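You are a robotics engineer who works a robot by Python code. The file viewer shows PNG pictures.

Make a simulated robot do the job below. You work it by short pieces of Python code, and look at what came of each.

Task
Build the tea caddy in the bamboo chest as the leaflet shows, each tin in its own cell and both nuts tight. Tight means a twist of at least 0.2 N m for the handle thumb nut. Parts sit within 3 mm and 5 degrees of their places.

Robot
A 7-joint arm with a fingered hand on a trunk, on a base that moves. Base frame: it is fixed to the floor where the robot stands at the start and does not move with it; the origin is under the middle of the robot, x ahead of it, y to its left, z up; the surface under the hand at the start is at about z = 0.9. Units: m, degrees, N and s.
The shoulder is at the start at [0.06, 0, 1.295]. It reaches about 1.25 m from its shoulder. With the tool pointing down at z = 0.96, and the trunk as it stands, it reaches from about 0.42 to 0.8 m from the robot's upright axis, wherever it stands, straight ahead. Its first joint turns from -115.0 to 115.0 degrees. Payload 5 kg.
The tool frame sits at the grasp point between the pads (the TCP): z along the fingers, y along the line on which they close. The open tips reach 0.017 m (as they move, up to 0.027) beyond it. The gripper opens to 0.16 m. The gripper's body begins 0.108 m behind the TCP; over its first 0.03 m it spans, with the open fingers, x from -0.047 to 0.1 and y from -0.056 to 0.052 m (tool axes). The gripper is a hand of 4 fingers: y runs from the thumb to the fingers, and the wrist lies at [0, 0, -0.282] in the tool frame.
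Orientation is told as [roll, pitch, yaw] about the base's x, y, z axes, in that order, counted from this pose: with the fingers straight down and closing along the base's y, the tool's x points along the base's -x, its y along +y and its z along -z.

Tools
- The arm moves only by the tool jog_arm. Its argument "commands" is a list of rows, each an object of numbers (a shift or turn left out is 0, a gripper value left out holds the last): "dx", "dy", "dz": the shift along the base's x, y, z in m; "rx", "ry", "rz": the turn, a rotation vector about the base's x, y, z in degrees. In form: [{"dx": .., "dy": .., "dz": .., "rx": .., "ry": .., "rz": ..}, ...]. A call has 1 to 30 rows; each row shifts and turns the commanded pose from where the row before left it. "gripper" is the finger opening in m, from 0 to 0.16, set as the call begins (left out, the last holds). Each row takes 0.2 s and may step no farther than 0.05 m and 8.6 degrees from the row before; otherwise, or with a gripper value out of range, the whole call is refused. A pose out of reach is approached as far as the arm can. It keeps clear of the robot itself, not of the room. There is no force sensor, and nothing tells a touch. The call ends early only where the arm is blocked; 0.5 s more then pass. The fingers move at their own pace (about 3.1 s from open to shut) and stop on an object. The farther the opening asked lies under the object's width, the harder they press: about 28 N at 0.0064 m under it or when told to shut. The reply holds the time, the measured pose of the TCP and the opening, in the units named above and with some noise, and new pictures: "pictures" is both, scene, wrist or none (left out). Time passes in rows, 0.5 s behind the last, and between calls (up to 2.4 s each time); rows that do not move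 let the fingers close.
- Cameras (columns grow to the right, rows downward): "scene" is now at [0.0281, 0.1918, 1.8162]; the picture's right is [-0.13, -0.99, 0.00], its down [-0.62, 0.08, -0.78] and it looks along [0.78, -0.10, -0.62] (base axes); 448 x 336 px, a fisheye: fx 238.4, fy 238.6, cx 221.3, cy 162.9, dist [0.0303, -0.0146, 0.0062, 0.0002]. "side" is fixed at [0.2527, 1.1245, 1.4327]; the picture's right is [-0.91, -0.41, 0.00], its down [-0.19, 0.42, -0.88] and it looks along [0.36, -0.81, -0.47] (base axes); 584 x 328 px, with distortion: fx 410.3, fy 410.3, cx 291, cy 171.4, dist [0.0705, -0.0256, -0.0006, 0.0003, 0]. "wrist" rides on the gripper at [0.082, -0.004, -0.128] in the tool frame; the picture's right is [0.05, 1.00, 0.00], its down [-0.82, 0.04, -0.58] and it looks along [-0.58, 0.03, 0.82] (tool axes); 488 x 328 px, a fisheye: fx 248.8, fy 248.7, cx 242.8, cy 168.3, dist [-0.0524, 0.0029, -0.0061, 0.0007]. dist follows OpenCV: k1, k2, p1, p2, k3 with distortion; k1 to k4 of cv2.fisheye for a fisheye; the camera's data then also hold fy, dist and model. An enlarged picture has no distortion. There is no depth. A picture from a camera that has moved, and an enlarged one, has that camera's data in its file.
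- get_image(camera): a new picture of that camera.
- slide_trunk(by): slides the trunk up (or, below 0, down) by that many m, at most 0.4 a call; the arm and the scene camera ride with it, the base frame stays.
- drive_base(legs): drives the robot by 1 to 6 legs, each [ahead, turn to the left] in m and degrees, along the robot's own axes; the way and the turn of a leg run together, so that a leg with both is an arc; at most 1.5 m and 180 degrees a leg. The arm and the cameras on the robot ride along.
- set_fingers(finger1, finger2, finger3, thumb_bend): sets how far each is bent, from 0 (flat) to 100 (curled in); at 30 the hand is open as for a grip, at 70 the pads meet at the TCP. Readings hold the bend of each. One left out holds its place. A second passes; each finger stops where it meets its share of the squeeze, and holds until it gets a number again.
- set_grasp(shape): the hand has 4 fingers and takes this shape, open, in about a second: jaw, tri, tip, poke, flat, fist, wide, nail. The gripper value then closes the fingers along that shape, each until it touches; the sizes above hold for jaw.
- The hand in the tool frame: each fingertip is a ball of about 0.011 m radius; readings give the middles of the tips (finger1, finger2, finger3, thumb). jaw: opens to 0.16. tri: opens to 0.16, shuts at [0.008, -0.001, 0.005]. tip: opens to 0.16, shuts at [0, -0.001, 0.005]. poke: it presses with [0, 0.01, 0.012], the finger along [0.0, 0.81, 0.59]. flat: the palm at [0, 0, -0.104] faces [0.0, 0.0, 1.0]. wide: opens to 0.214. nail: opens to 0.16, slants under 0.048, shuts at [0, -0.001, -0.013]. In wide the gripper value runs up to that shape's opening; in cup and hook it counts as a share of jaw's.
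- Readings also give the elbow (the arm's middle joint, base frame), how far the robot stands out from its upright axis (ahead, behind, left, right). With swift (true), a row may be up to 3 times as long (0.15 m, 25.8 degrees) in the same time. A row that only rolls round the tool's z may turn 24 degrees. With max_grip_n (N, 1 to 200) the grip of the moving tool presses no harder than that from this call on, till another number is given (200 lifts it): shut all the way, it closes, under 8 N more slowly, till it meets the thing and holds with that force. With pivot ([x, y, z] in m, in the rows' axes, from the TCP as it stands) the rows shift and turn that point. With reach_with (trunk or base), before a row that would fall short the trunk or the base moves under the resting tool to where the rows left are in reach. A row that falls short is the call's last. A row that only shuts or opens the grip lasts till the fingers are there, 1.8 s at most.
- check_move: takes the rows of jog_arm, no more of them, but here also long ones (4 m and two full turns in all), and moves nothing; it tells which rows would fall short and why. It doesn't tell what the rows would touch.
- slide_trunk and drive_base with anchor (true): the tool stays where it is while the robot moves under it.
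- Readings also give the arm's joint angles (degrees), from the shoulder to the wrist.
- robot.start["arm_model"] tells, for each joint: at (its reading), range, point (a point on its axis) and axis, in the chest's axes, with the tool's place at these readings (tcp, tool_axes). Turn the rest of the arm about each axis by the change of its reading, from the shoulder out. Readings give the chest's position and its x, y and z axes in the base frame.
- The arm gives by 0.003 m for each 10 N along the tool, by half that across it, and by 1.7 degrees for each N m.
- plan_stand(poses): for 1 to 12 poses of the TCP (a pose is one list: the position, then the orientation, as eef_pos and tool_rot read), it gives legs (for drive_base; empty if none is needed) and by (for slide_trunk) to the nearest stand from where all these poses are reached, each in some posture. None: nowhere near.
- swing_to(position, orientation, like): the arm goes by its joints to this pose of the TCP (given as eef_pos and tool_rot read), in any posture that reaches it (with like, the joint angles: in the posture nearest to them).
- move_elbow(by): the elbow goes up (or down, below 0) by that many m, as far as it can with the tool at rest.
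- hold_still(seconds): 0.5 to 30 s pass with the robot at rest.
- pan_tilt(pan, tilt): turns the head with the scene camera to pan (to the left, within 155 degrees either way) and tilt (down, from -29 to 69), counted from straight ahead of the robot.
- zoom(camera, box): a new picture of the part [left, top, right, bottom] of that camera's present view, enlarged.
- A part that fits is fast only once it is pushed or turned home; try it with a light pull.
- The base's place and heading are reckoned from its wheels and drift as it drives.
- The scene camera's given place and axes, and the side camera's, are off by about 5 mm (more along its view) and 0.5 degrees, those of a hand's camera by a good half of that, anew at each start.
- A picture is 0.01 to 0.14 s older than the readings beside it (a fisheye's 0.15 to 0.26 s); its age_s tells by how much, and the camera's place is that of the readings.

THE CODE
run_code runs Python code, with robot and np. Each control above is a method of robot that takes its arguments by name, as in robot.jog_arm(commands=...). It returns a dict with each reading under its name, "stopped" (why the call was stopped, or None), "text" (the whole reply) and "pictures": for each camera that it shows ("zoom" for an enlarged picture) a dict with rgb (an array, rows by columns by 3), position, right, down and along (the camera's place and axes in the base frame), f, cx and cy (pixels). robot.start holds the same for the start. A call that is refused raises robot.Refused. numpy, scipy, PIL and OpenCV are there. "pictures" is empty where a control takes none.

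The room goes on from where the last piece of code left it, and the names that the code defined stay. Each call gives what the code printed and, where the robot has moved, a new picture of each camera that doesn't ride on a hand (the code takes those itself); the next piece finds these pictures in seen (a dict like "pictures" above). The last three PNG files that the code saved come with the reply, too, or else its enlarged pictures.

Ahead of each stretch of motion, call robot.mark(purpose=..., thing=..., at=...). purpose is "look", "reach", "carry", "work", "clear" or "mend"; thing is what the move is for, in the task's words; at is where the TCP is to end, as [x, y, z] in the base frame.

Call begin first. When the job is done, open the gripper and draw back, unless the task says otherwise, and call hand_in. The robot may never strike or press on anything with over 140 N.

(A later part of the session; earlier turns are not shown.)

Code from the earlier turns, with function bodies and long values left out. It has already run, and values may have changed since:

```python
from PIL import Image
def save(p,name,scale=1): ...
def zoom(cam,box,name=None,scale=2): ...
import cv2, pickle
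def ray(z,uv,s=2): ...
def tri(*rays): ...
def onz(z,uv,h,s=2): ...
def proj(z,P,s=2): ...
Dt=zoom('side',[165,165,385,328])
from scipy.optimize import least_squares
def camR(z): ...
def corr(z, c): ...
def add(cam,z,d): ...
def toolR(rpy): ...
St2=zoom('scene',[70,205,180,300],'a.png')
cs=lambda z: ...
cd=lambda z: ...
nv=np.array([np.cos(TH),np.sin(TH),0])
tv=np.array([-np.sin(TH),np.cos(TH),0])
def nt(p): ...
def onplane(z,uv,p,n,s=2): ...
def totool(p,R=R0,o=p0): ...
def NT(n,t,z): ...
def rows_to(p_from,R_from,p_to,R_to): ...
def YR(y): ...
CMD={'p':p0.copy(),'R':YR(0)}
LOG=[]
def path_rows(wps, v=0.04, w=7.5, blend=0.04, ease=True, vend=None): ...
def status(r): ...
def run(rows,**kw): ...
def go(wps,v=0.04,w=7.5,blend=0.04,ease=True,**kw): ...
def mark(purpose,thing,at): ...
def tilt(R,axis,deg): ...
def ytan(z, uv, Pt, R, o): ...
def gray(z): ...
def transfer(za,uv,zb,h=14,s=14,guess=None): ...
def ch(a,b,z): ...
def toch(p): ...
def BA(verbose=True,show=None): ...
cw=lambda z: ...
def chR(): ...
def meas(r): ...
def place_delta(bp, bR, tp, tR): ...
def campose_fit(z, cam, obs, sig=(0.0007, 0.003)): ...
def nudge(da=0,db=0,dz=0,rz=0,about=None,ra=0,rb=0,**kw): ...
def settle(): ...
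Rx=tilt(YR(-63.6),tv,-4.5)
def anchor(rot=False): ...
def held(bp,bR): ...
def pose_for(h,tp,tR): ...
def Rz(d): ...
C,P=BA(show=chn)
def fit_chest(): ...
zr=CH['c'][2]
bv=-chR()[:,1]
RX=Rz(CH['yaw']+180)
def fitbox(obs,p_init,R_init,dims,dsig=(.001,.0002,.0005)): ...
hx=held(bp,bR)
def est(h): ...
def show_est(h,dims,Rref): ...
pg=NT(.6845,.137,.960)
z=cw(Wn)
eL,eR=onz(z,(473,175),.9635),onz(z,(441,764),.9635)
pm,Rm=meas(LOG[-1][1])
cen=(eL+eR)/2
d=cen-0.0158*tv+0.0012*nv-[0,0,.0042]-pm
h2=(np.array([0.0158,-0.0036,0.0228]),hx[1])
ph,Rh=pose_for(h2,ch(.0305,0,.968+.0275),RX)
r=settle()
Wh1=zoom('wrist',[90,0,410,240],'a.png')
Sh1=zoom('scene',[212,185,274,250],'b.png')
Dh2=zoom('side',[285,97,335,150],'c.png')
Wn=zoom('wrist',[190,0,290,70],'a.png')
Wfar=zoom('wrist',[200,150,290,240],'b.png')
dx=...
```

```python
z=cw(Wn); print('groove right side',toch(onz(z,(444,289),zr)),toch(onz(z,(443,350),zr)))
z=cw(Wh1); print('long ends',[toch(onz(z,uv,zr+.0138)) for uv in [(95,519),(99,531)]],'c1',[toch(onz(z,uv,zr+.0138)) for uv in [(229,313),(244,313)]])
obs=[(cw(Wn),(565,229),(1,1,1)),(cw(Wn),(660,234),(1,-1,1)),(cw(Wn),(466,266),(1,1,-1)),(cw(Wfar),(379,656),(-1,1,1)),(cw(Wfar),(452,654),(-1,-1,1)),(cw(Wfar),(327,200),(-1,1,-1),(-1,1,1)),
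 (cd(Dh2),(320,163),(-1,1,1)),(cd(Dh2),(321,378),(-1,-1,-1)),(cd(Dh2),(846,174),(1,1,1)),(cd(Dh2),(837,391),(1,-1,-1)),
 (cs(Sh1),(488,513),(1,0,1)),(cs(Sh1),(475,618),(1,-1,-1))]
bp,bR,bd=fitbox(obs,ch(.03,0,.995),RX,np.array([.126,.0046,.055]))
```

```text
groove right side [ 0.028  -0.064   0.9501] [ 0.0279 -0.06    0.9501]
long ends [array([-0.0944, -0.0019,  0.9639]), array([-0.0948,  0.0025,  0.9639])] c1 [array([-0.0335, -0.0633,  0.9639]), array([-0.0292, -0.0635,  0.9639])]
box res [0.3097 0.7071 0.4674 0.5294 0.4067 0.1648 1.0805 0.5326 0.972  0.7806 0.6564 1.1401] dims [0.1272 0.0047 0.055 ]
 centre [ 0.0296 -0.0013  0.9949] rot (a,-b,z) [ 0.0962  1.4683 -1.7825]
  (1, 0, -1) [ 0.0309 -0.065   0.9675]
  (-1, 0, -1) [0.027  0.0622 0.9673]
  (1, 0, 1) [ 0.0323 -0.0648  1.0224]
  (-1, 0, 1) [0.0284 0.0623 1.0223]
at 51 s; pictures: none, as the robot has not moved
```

```python
hx=held(bp,bR)
pn,Rn=place_delta(bp,bR,ch(.0309,0,.9652+.0275),RX)
r=go([(pn+[0,0,.0018],Rn),(pn,Rn)],v=0.003,w=1.5,ease=False,blend=0.0005)
r=settle()
show_est(hx,bd,RX)
Wh1=zoom('wrist',[90,0,410,240],'b.png')
Wn=zoom('wrist',[190,0,290,70],'a.png')
Dh2=zoom('side',[285,97,335,150],'c.png')
```

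```text
t 51.5 stopped None ntz [ 0.6492 -0.2768  1.0164] err mm [ 0.0762 -1.4005 -0.0451] rot err [ 0.0685 -0.0413 -0.0769] w 0.0003 bend [70.0, 70.0, 70.0, 69.0]
  joints [22.6, 44.6, 31.2, 104.6, -24.2, 40.1, -92.0] elbow ntz [ 0.3206 -0.2934  1.6219]
t 52.0 stopped None ntz [ 0.6491 -0.2765  1.0164] err mm [-0.1238 -1.2005 -0.0451] rot err [ 0.0685 -0.0413 -0.0769] w 0.0003 bend [70.0, 70.0, 70.0, 69.0]
  joints [22.7, 44.6, 31.2, 104.6, -24.2, 40.1, -92.0] elbow ntz [ 0.3206 -0.2934  1.6219]
est centre [0.0304 0.     0.9937] rot [-0.2004 -0.0351 -0.1839]
  (1, 0, -1) [ 0.0306 -0.0635  0.966 ]
  (-1, 0, -1) [0.0302 0.0638 0.9665]
at 52 s; pictures: scene, side, b.png, a.png, c.png
```

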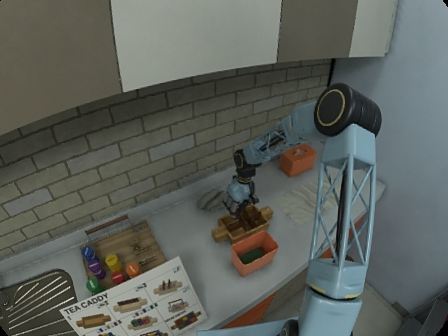

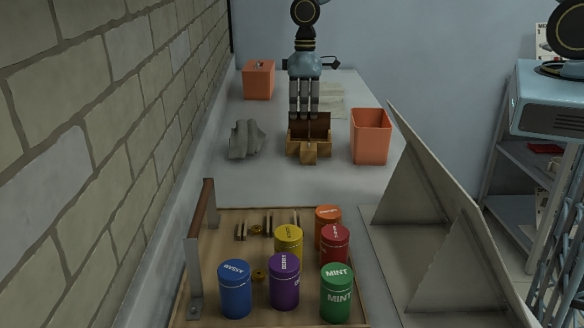

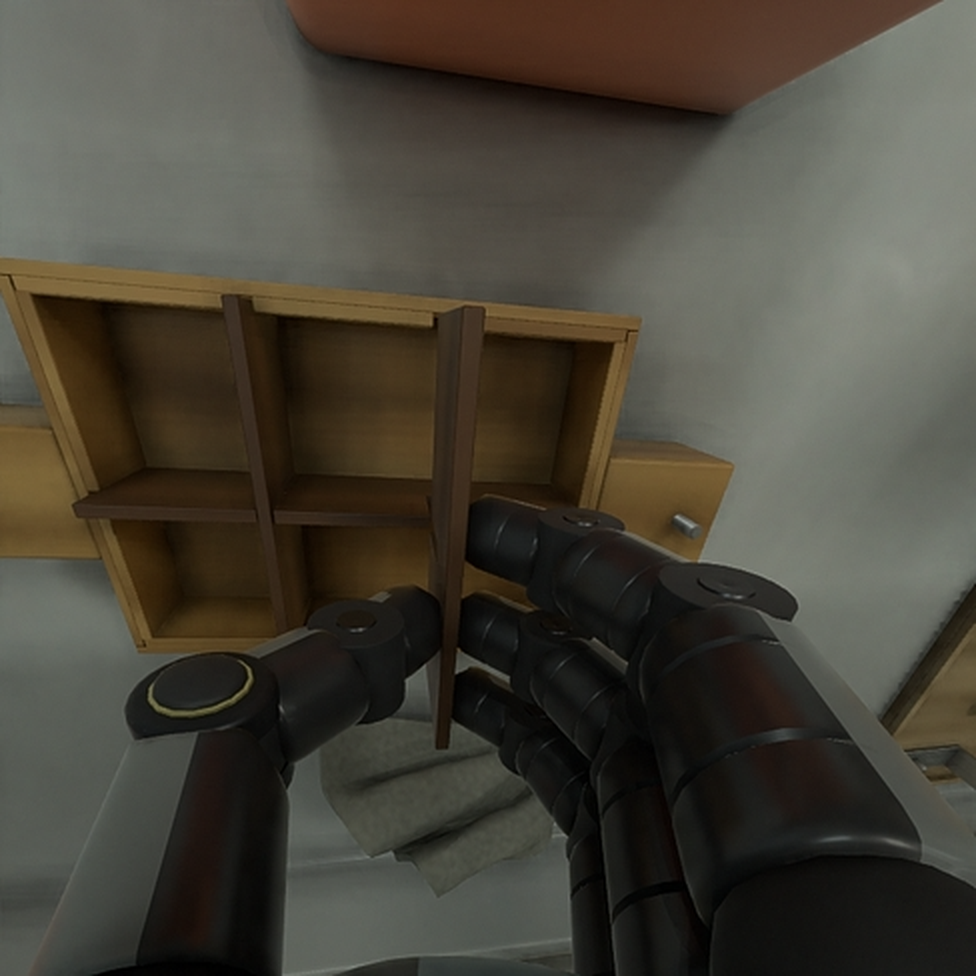

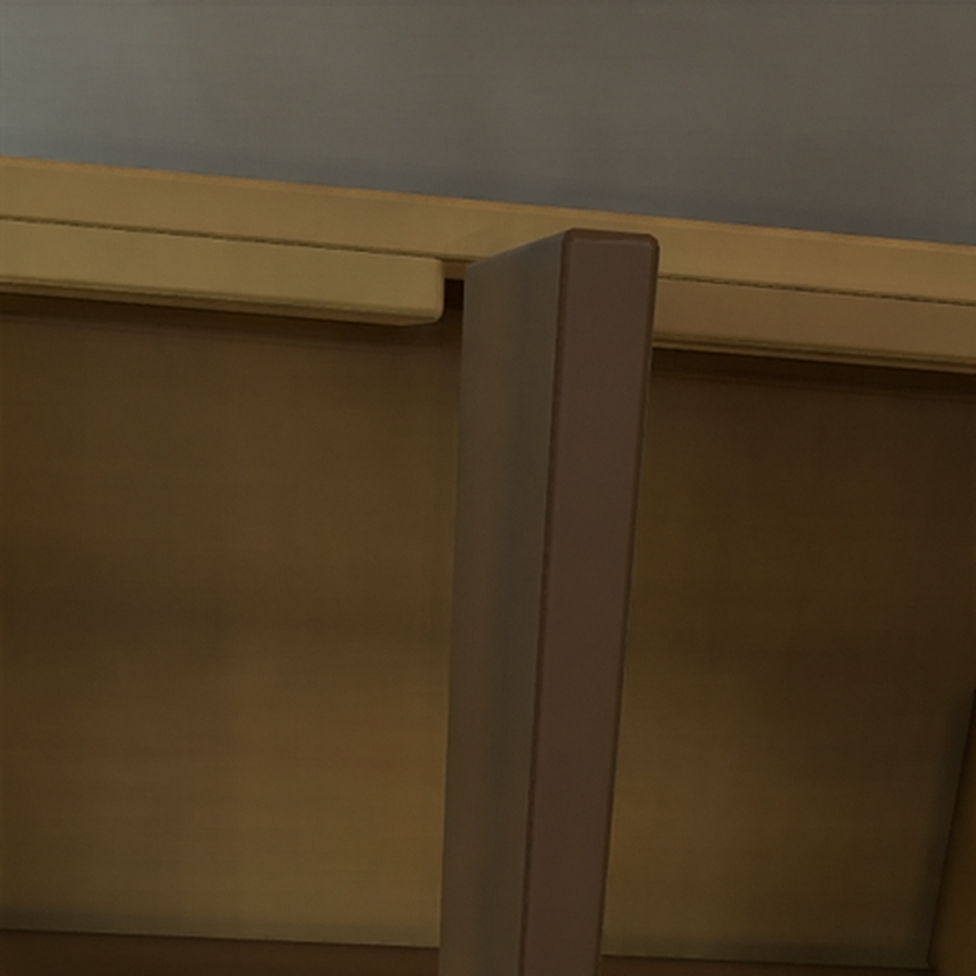

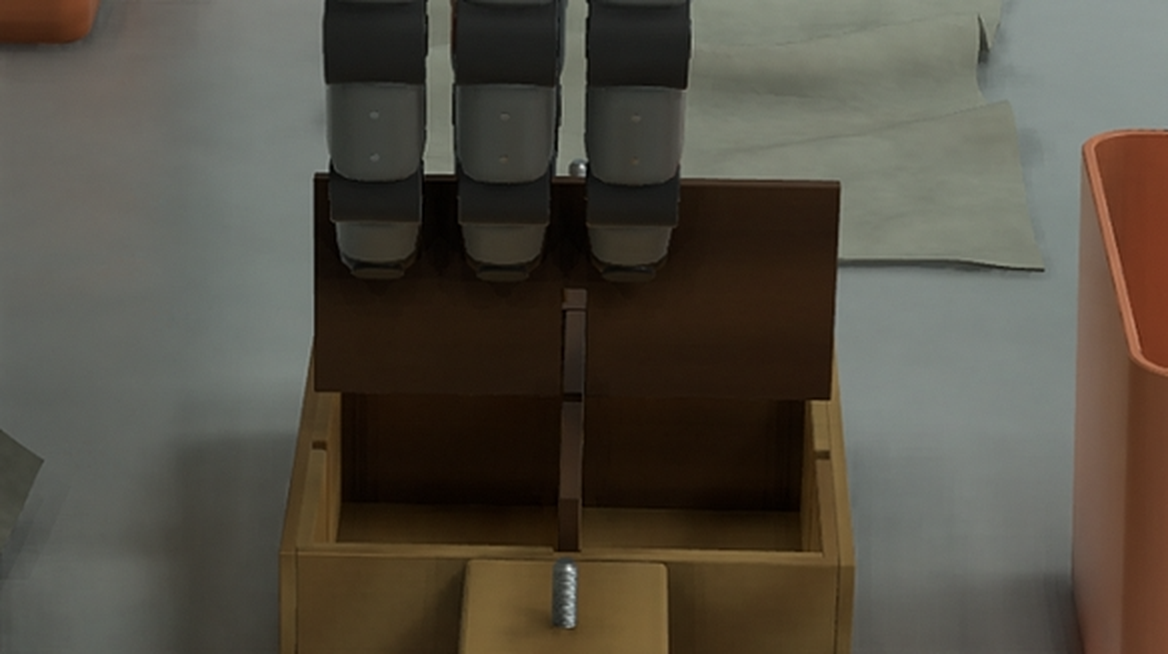

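```python
r=nudge(da=0.0001,dz=-0.0138,rz=0.1,v=0.005)
r=settle()
show_est(hx,bd,RX)
Wn=zoom('wrist',[190,0,290,70],'a.png')
Sh1=zoom('scene',[222,200,266,244],'b.png')
Dh2=zoom('side',[285,97,335,150],'c.png')
```

```text
t 53.0 stopped None ntz [ 0.65   -0.2762  1.0043] err mm [ 0.6126 -0.5936  1.6549] rot err [ 0.1611 -0.0033 -0.1766] w 0.0002 bend [70.0, 70.0, 70.0, 70.0]
  joints [22.2, 45.7, 30.5, 104.7, -24.8, 39.0, -91.6] elbow ntz [ 0.3259 -0.2983  1.6184]
t 53.5 stopped None ntz [ 0.6498 -0.276   1.0045] err mm [ 0.3126 -0.4936  1.8549] rot err [ 0.0686 -0.0413 -0.1769] w 0.0002 bend [70.0, 70.0, 70.0, 70.0]
  joints [22.2, 45.7, 30.5, 104.7, -24.8, 39.0, -91.6] elbow ntz [ 0.3259 -0.2983  1.6184]
est centre [0.031  0.0007 0.9818] rot [-0.2004 -0.0351 -0.1839]
  (1, 0, -1) [ 0.0312 -0.0628  0.9541]
  (-1, 0, -1) [0.0308 0.0644 0.9546]
at 54 s; pictures: scene, side, a.png, b.png, c.png
```

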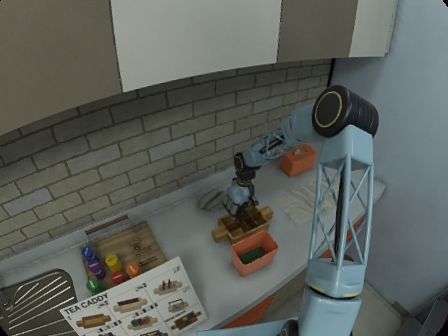

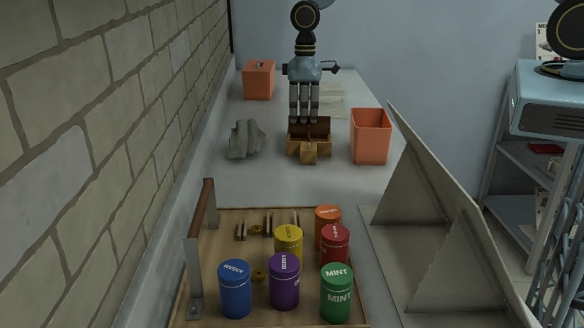

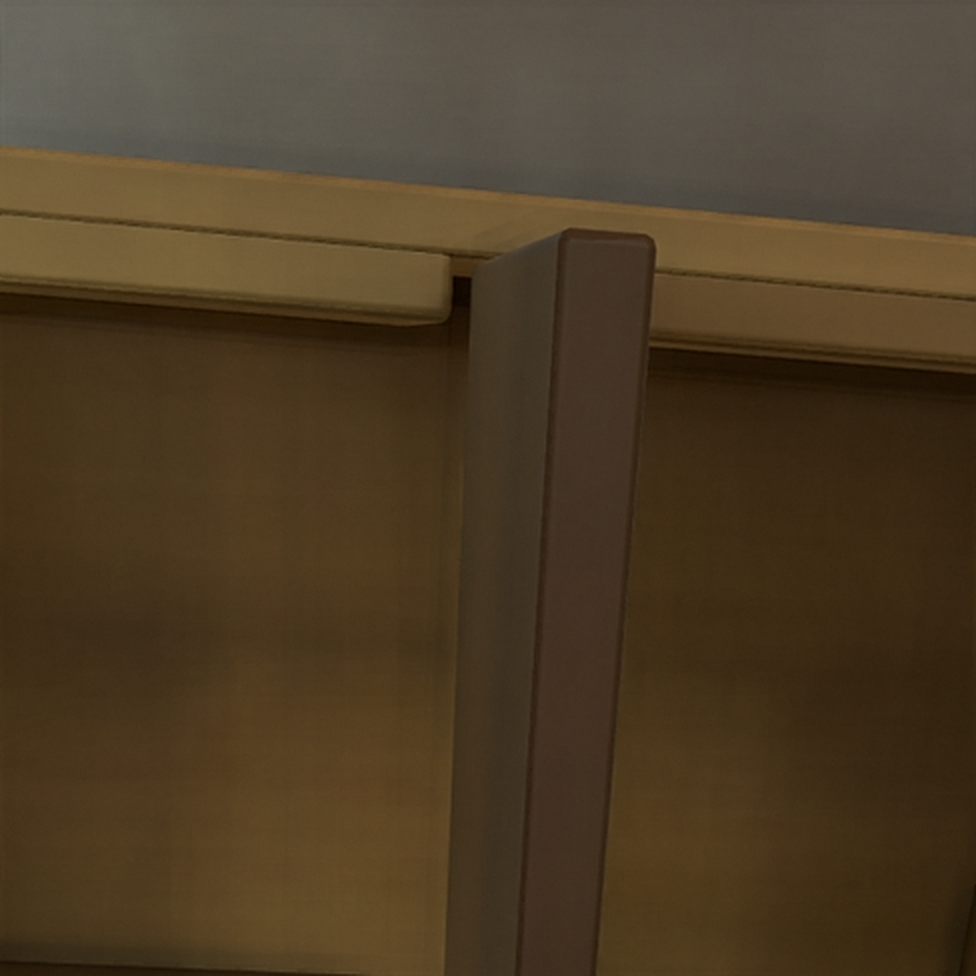

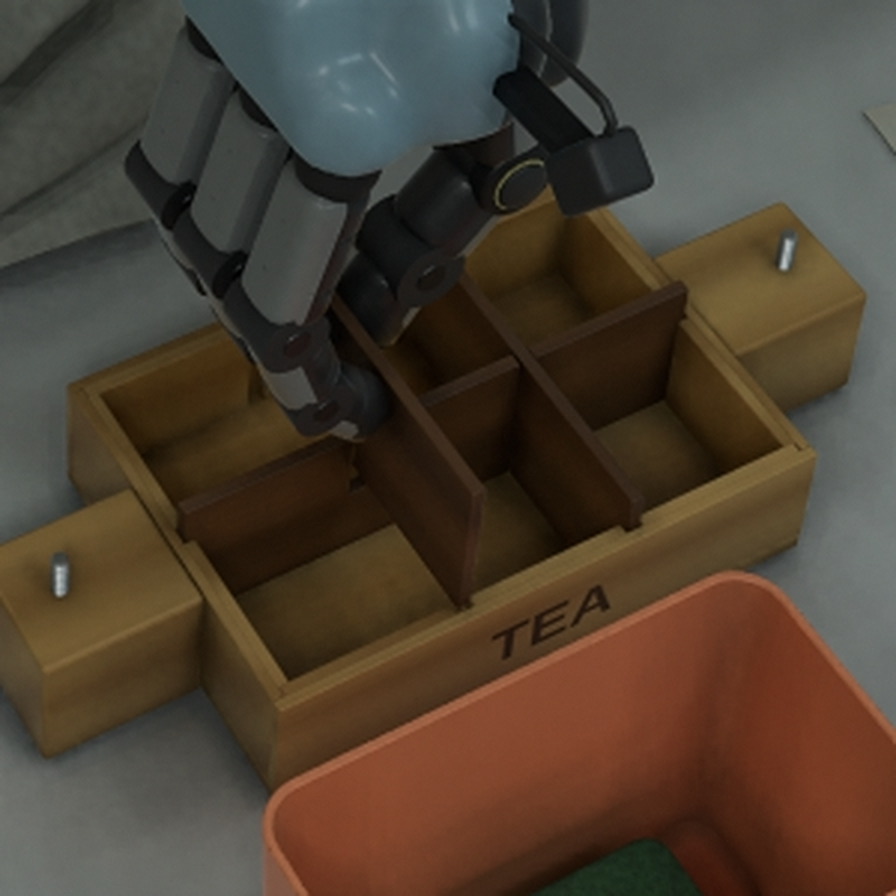

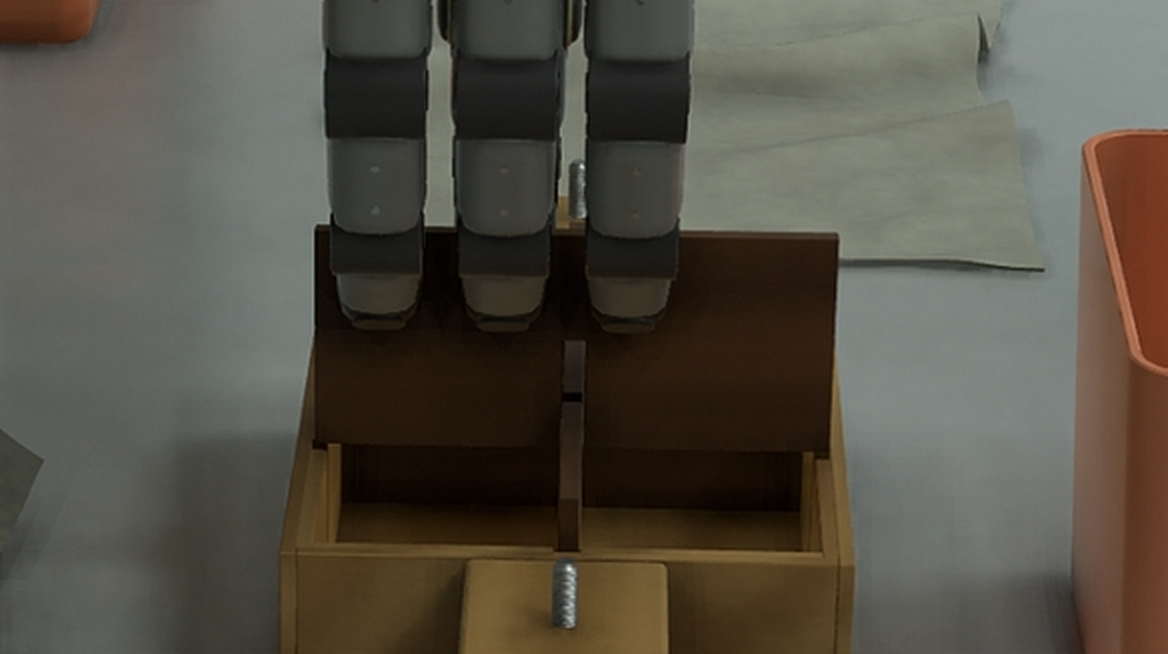

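```python
mark('work','cross divider',CMD['p']-[0,0,.035])
r=go([(CMD['p']+0.0003*bv-[0,0,.004],CMD['R']),(CMD['p']+0.0003*bv-[0,0,.035],CMD['R'])],v=0.005,blend=0.001)
Dh2=zoom('side',[285,97,335,150],'a.png')
Wn=zoom('wrist',[130,0,370,240],'b.png')
```

```text
t 55.6 stopped None ntz [ 0.6484 -0.2759  0.9673] err mm [-1.2667 -1.103  -0.3451] rot err [ 0.0686 -0.0413 -0.1769] w 0.0002 bend [70.0, 70.0, 70.0, 70.0]
  joints [20.9, 48.6, 28.7, 104.4, -26.3, 36.2, -90.8] elbow ntz [ 0.3441 -0.3046  1.5975]
at 56 s; pictures: scene, side, a.png, b.png
```

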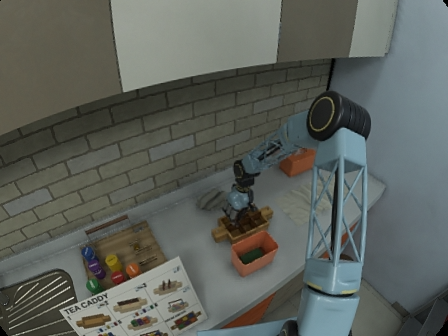

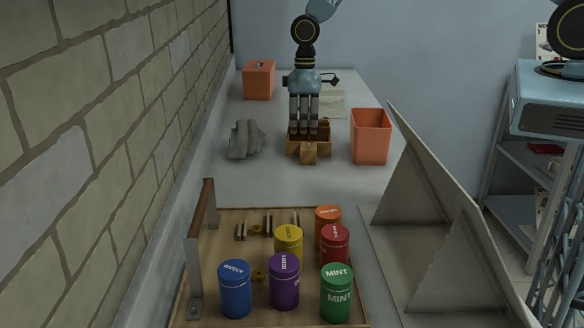

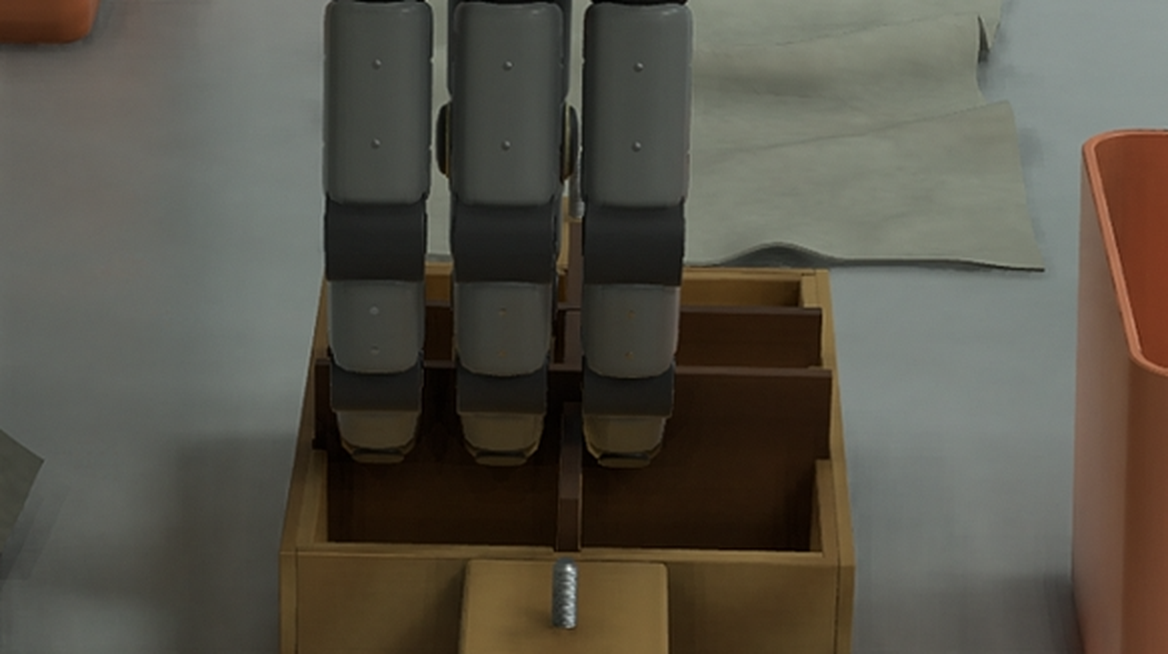

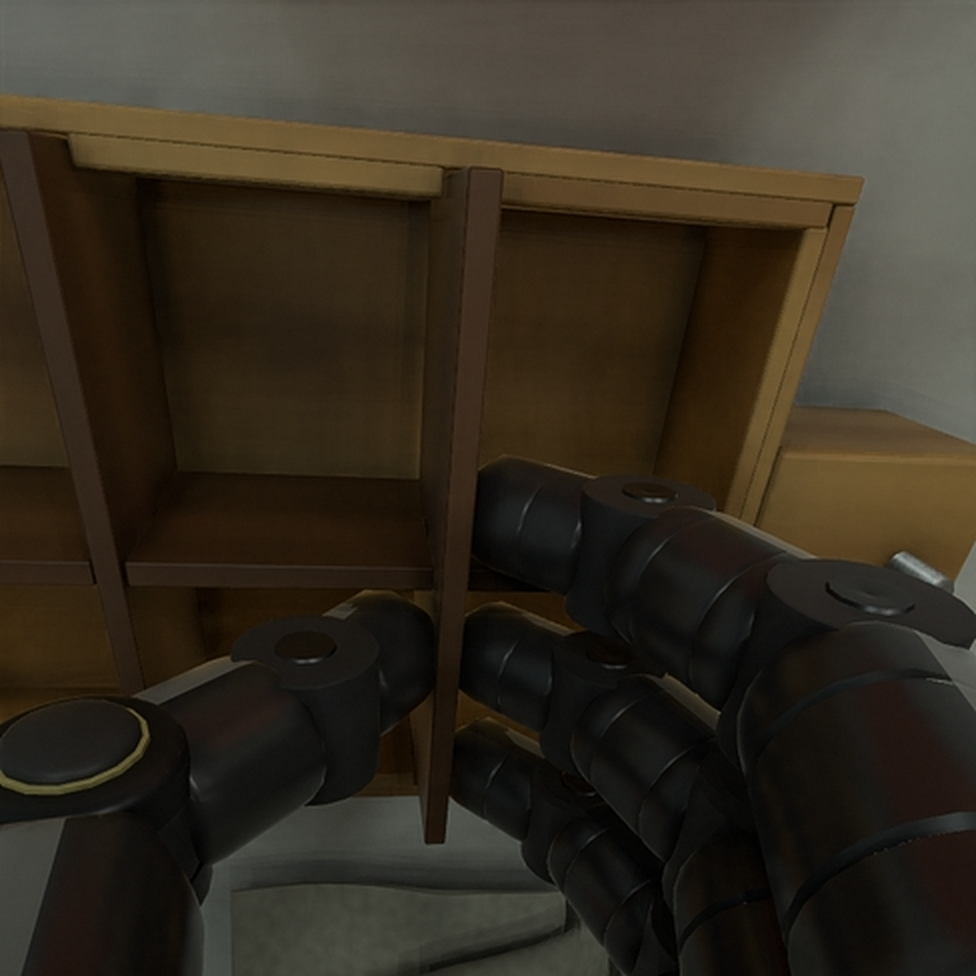

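```python
mark('clear','cross divider',CMD['p']+[0,0,.06])
r=run([{},{}],gripper=0.024)
Dh2=zoom('side',[285,97,335,150],'a.png')
Stin=zoom('scene',[80,238,146,300]); Dtin=zoom('side',[205,195,365,328])
from scipy.ndimage import map_coordinates, gaussian_filter
def rgb2(z,sg=1.2):
    im=cv2.resize(np.asarray(z['rgb']).astype(np.float32),None,fx=2,fy=2,interpolation=cv2.INTER_CUBIC)
    return np.sqrt(np.clip(gaussian_filter(im,(sg,sg,0)),0,None))
def edge_search(im,uv,nrm,rng):
    s=np.arange(-rng,rng+.01,.5); out=[];st=[]
    for p,n_ in zip(uv,nrm):
        q=p[None]+s[:,None]*n_[None]
        if q.min()<2 or q[:,0].max()>im.shape[1]-3 or q[:,1].max()>im.shape[0]-3: out.append(p);st.append(0);continue
        v=np.stack([map_coordinates(im[...,c],[q[:,1],q[:,0]],order=1) for c in range(3)],1)
        g=np.linalg.norm(np.gradient(v,axis=0),axis=1); i=g.argmax(); out.append(q[i]); st.append(g[i])
    return np.array(out),np.array(st)
def circ(c,r,n=72):
    a=np.linspace(0,2*np.pi,n,endpoint=False); return c+r*np.stack([np.cos(a),np.sin(a),0*a],1)
def draw(z,polys,name,col=(0,255,255)):
    im=np.array(Image.fromarray(np.asarray(z['rgb']).astype(np.uint8)).resize((z['rgb'].shape[1]*2,z['rgb'].shape[0]*2),Image.LANCZOS))
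    for Pw in polys:
        for u,v in proj(z,Pw):
            if abs(u)<5000 and abs(v)<5000: cv2.circle(im,(int(round(u*16)),int(round(v*16))),18,col,-1,cv2.LINE_AA,4)
    Image.fromarray(im).save(name)
TIN={}
for n,a,b in [('blue',(236,408),(417,420)),('purple',(276,501),(620,393)),('green',(238,659),(833,437)),('yellow',(423,444),(637,273)),('red',(449,562),(826,273)),('orange',(568,492),(798,189))]:
    TIN[n]=tri(ray(cs(St2),a),ray(cd(Dt),b))[0]; print(n,nt(TIN[n]))
draw(cs(Stin),[circ(c,.025,36) for c in TIN.values()],'b.png'); draw(cd(Dtin),[circ(c,.025,36) for c in TIN.values()],'c.png')
```

```text
t 57.2 stopped None ntz [ 0.6484 -0.2758  0.9673] err mm [-1.2667 -1.003  -0.3451] rot err [ 0.0686 -0.0413 -0.1769] w 0.0222 bend [64.0, 64.0, 64.0, 65.0]
  joints [20.9, 48.6, 28.7, 104.4, -26.3, 36.2, -90.8] elbow ntz [ 0.3441 -0.3046  1.5975]
blue [0.7964 0.3868 0.9902]
purple [0.7169 0.3728 0.9909]
green [0.6341 0.4008 0.9902]
yellow [0.7078 0.2922 0.9908]
red [0.6244 0.2935 0.9908]
orange [0.6292 0.225  0.9905]
at 57 s; pictures: scene, side, a.png, b.png, c.png
```

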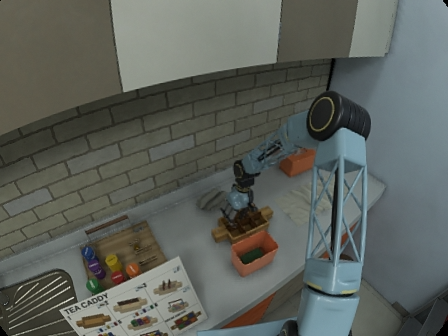

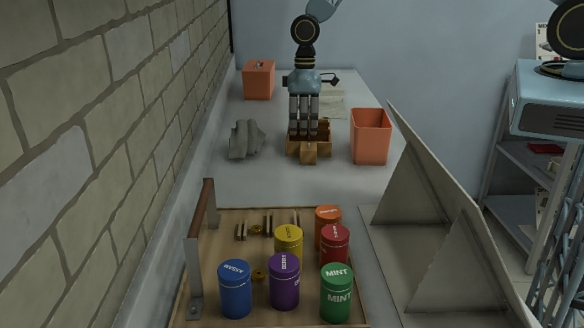

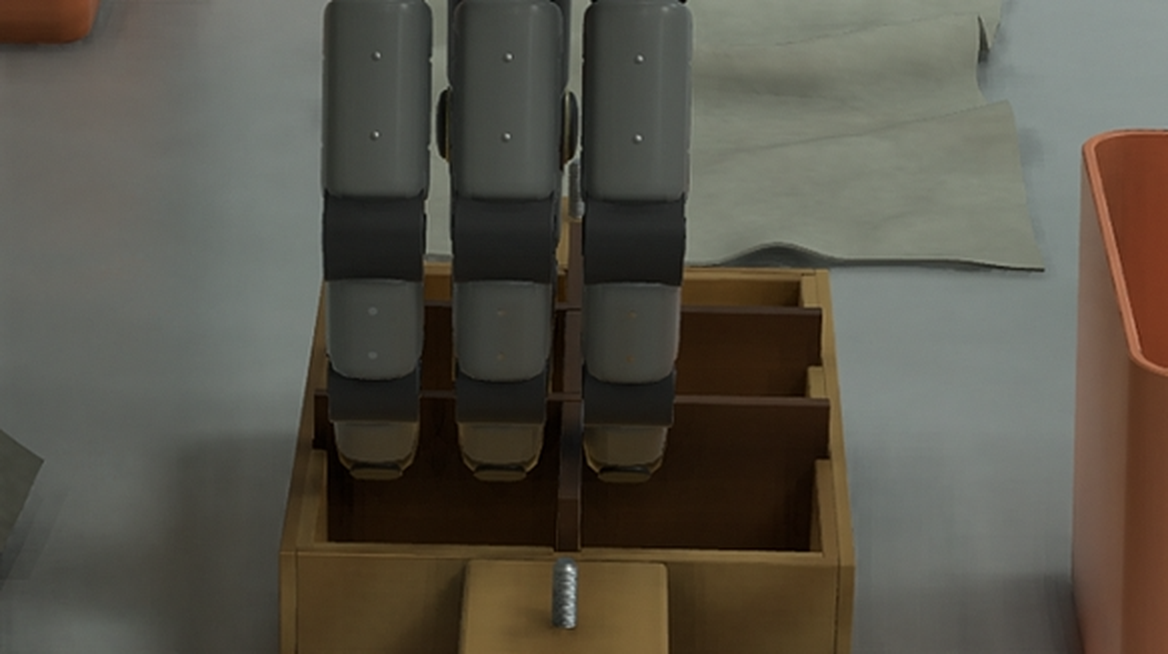

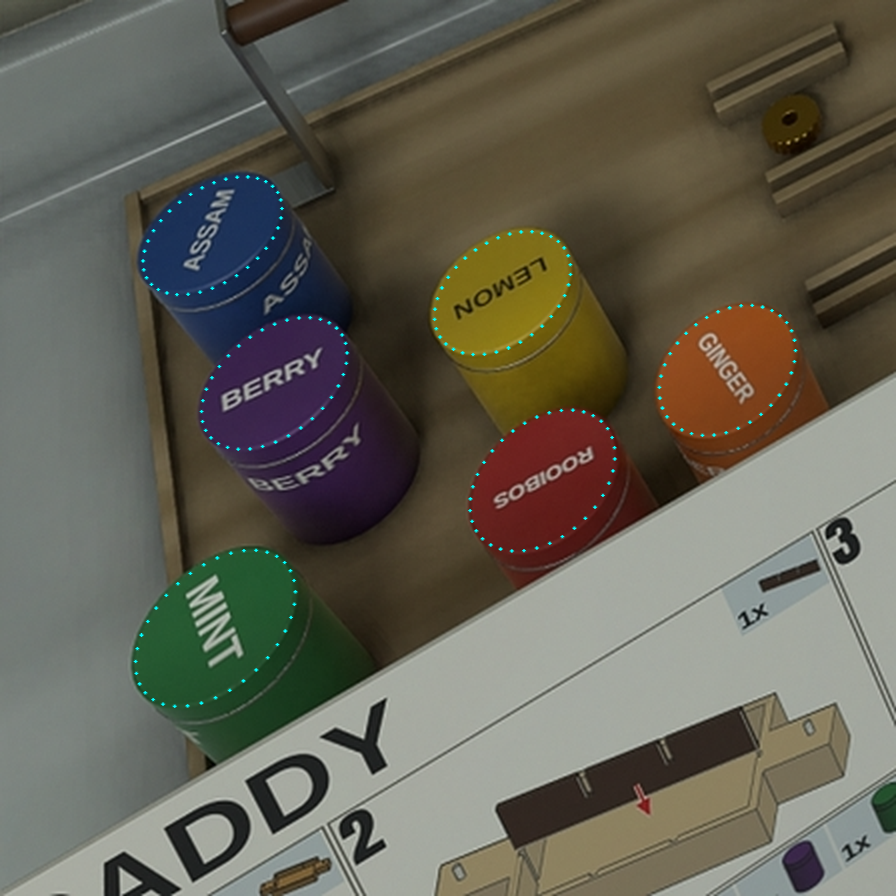

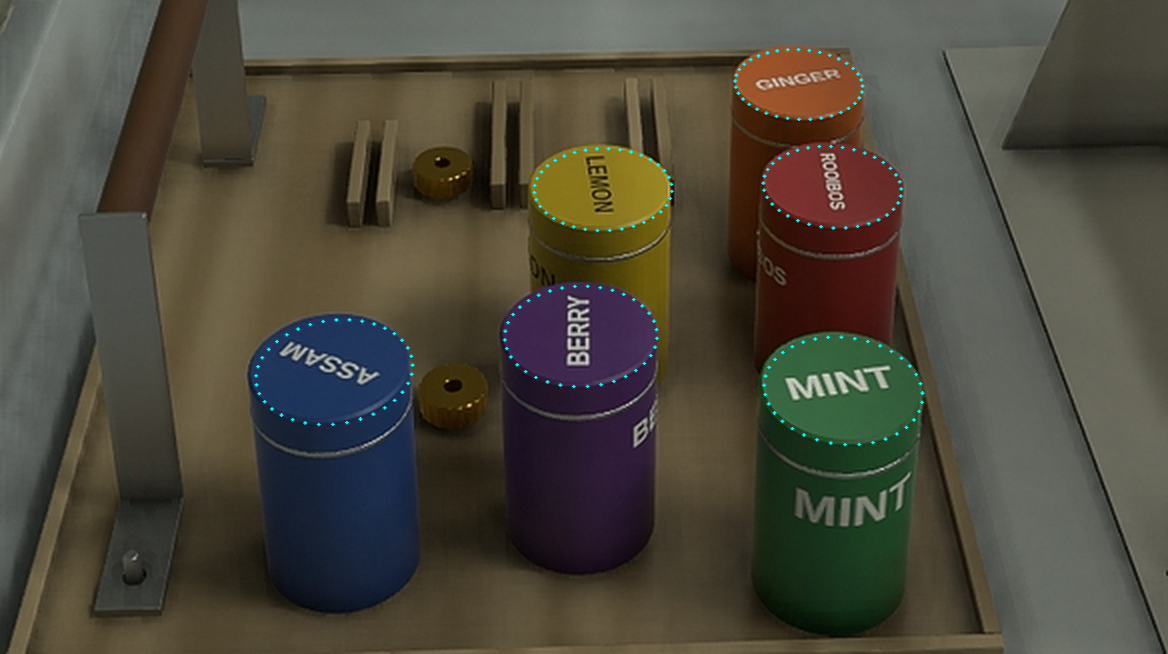

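```python
ZT=0.9912
for n in TIN: TIN[n][2]=ZT
def PH(phi): return YR(phi-64)
r=go([(CMD['p']+[0,0,.05],CMD['R']),(CMD['p']+[0,0,.095]+0.07*tv+0.015*nv,PH(90))],blend=0.03)
r=robot.set_grasp(shape='tip'); status(r); print(r['fingertips'])
pg=TIN['blue']-[0,0,.004]
mark('reach','blue tin',pg)
r=go([(pg+[0,0,.085]-0.02*tv,PH(90)),(pg+[0,0,.04],PH(90))],gripper=0.068,blend=0.04)
r=settle(); print(r['fingertips'])
Wn=zoom('wrist',[100,0,400,280],'a.png')
Dh2=zoom('side',[150,130,330,328],'c.png')
Sh1=zoom('scene',[50,190,150,290],'b.png')
```

```text
t 58.7 stopped None ntz [ 0.6642 -0.2065  1.0628] err mm [-0.2627 -1.2941  0.1549] rot err [-0.0464 -0.1336 -0.3001] w 0.0223 bend [64.0, 64.0, 64.0, 65.0]
  joints [13.0, 38.0, 29.4, 107.6, -27.3, 41.4, -83.6] elbow ntz [ 0.3298 -0.2234  1.6646]
t 59.6 stopped None ntz [ 0.6645 -0.2063  1.0629] err mm [-0.0627 -0.9941  0.2549] rot err [ 0.0437 -0.09   -0.2   ] w 0.1599 bend [4.0, 30.0, 5.0, 32.0]
  joints [13.1, 38.0, 29.5, 107.6, -27.3, 41.4, -83.7] elbow ntz [ 0.3319 -0.2196  1.6642]
[[0.0313, 0.1208, -0.0112], [0.0002, 0.0907, 0.0067], [-0.03, 0.1207, -0.0119], [-0.0002, -0.0888, 0.0058]]
t 63.7 stopped None ntz [0.7956 0.3855 1.0277] err mm [-0.1336 -1.4288  0.5   ] rot err [-0.09   -0.0437 -0.2   ] w 0.0687 bend [6.0, 53.0, 3.0, 53.0]
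  joints [-41.2, 59.8, 26.9, 67.1, -27.2, 59.1, -45.4] elbow ntz [0.483  0.1112 1.5137]
t 64.2 stopped None ntz [0.7957 0.3853 1.0276] err mm [ 0.0664 -1.6288  0.4   ] rot err [ 0.0437 -0.09   -0.2   ] w 0.0687 bend [2.0, 53.0, 3.0, 53.0]
  joints [-41.1, 59.7, 26.9, 67.2, -27.2, 59.0, -45.5] elbow ntz [0.4847 0.1106 1.5131]
[[0.0298, 0.1228, -0.0136], [-0.0004, 0.0441, 0.0064], [-0.0296, 0.1218, -0.0126], [-0.0004, -0.0475, 0.0037]]
at 64 s; pictures: scene, side, a.png, c.png, b.png
```

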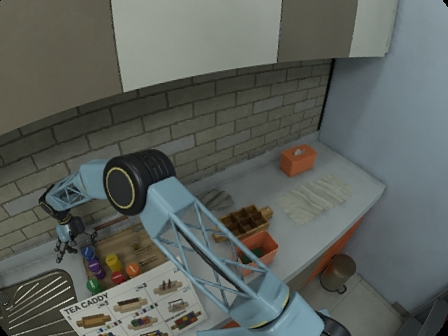

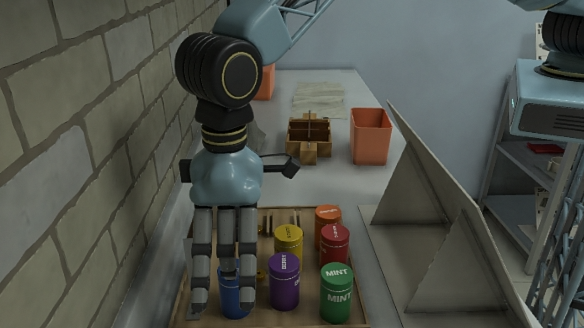

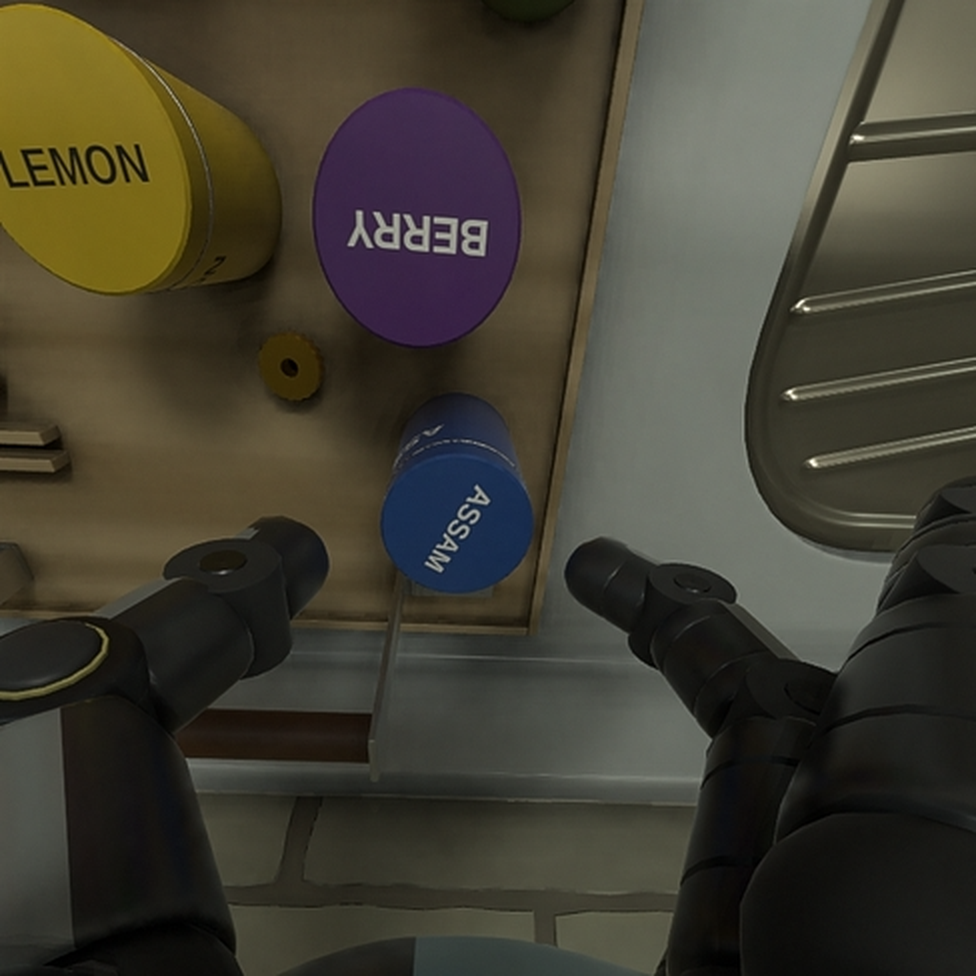

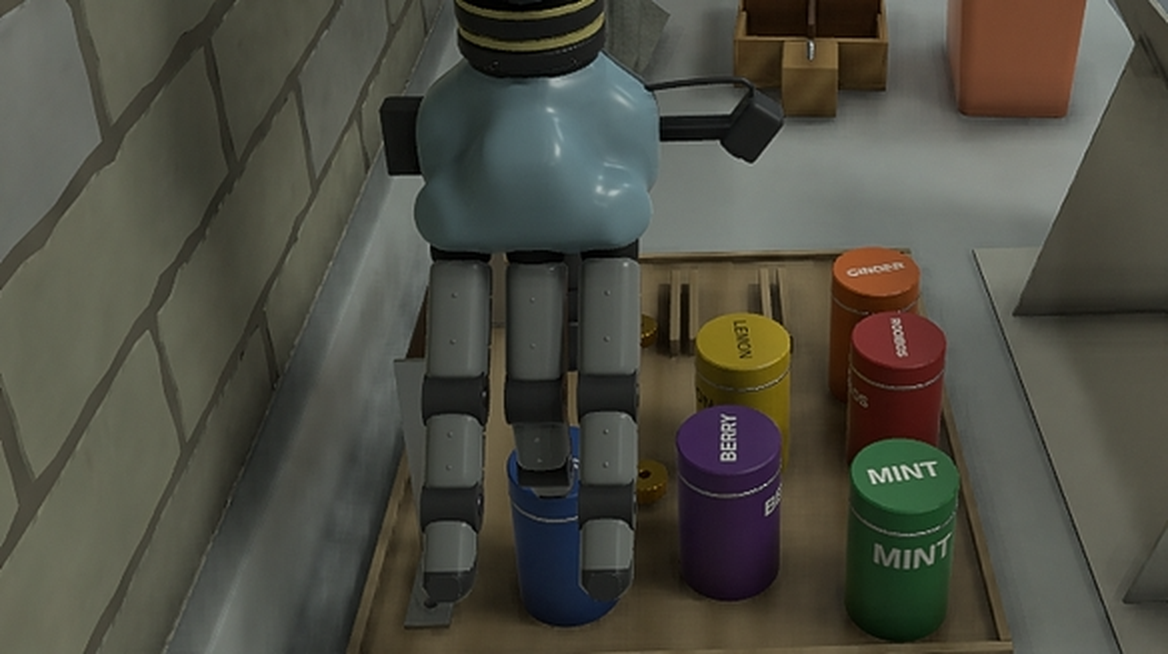

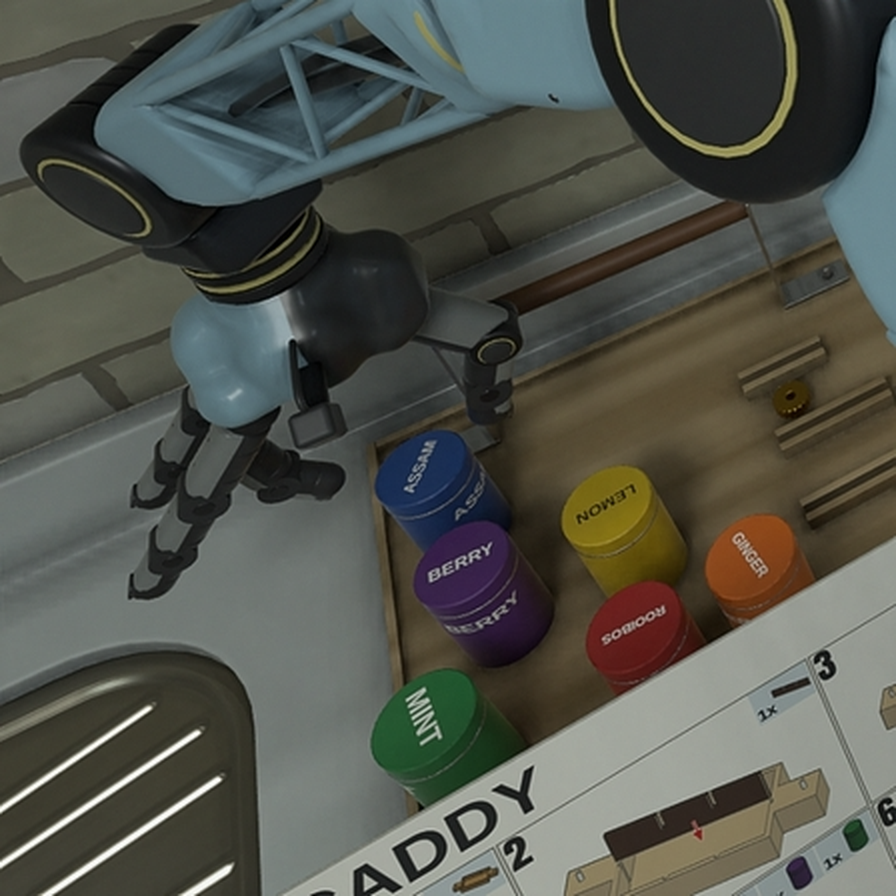

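```python
def fit_circle(z,c0,r0,rng=10,fixr=False,iters=3,n=90,verbose=True):
    im=rgb2(z); c=np.array(c0,float); r_=r0
    for it in range(iters):
        uv=proj(z,circ(c,r_,n)); uo=proj(z,circ(c,r_*1.02,n)); nr=uo-uv; nr/=np.linalg.norm(nr,axis=1)[:,None]
        e,stg=edge_search(im,uv,nr,rng if it==0 else max(4,rng/2.5))
        ok=stg>0.25*np.percentile(stg,75)
        X=np.array([onz(z,q,c[2]) for q in e[ok]])[:,:2]
        f=lambda x:np.r_[np.linalg.norm(X-x[:2],axis=1)-x[2],(x[2]-r0)*(30 if fixr else 0)]
        s=least_squares(f,[c[0],c[1],r_],loss='cauchy',f_scale=0.0003); c[:2]=s.x[:2]; r_=s.x[2]
    if verbose: print('circle nt',nt(c),'r',round(r_,4),'inl',int((np.abs(s.fun)<.0005).sum()),'/',n)
    return c,r_
z=cw(Wn)
for n in ['blue','purple','yellow']:
    c,r_=fit_circle(z,TIN[n]-[0,0,.001],.0255); print(n,nt(TIN[n]))
print('nutA',nt(onz(z,(290,367),.922)),nt(P['nutA']))
```

```text
circle nt [0.8003 0.3868 0.9902] r 0.0259 inl 82 / 90
blue [0.7964 0.3868 0.9912]
circle nt [0.7194 0.3726 0.9902] r 0.0258 inl 91 / 90
purple [0.7169 0.3728 0.9912]
circle nt [0.7103 0.2918 0.9902] r 0.026 inl 34 / 90
yellow [0.7078 0.2922 0.9912]
nutA [0.7649 0.3177 0.922 ] [0.7637 0.3168 0.9212]
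at 64 s; pictures: none, as the robot has not moved
```

```python
c,r_=fit_circle(z,np.r_[TIN['blue'][:2],.9912],.0257)
pm,Rm=meas(LOG[-1][1]); d=c-pm; d[2]=0; print(nt(d))
pg=CMD['p']+d; pg[2]=ZT-0.004
r=go([(pg+[0,0,.018],PH(90)),(pg,PH(90))],v=0.015,blend=0.008)
r=run([{}]*2,gripper=0.0,max_grip_n=12); print(r['fingertips'])
Wn=zoom('wrist',[150,50,350,250],'a.png')
Dh2=zoom('side',[170,190,310,328],'c.png')
```

```text
circle nt [0.7998 0.3868 0.9912] r 0.0257 inl 82 / 90
[0.0041 0.0015 0.    ]
t 65.6 stopped None ntz [0.7993 0.388  0.9869] err mm [-0.955  -0.7961 -0.3   ] rot err [-0.09   -0.0437 -0.2   ] w 0.0687 bend [2.0, 53.0, 3.0, 53.0]
  joints [-41.8, 62.9, 26.0, 65.9, -27.8, 57.1, -45.5] elbow ntz [0.4942 0.1175 1.4869]
t 68.2 stopped None ntz [0.7995 0.3866 0.9876] err mm [-0.155  -1.9961  0.4   ] rot err [ 0.0437 -0.09   -0.2   ] w 0.0465 bend [16.0, 59.0, 17.0, 58.0]
  joints [-41.7, 62.8, 26.0, 66.0, -27.8, 57.0, -45.4] elbow ntz [0.494  0.1189 1.486 ]
[[0.0295, 0.1059, 0.0], [0.0, 0.0324, 0.006], [-0.0299, 0.1059, 0.0005], [-0.0002, -0.0364, 0.0045]]
at 68 s; pictures: scene, side, a.png, c.png
```

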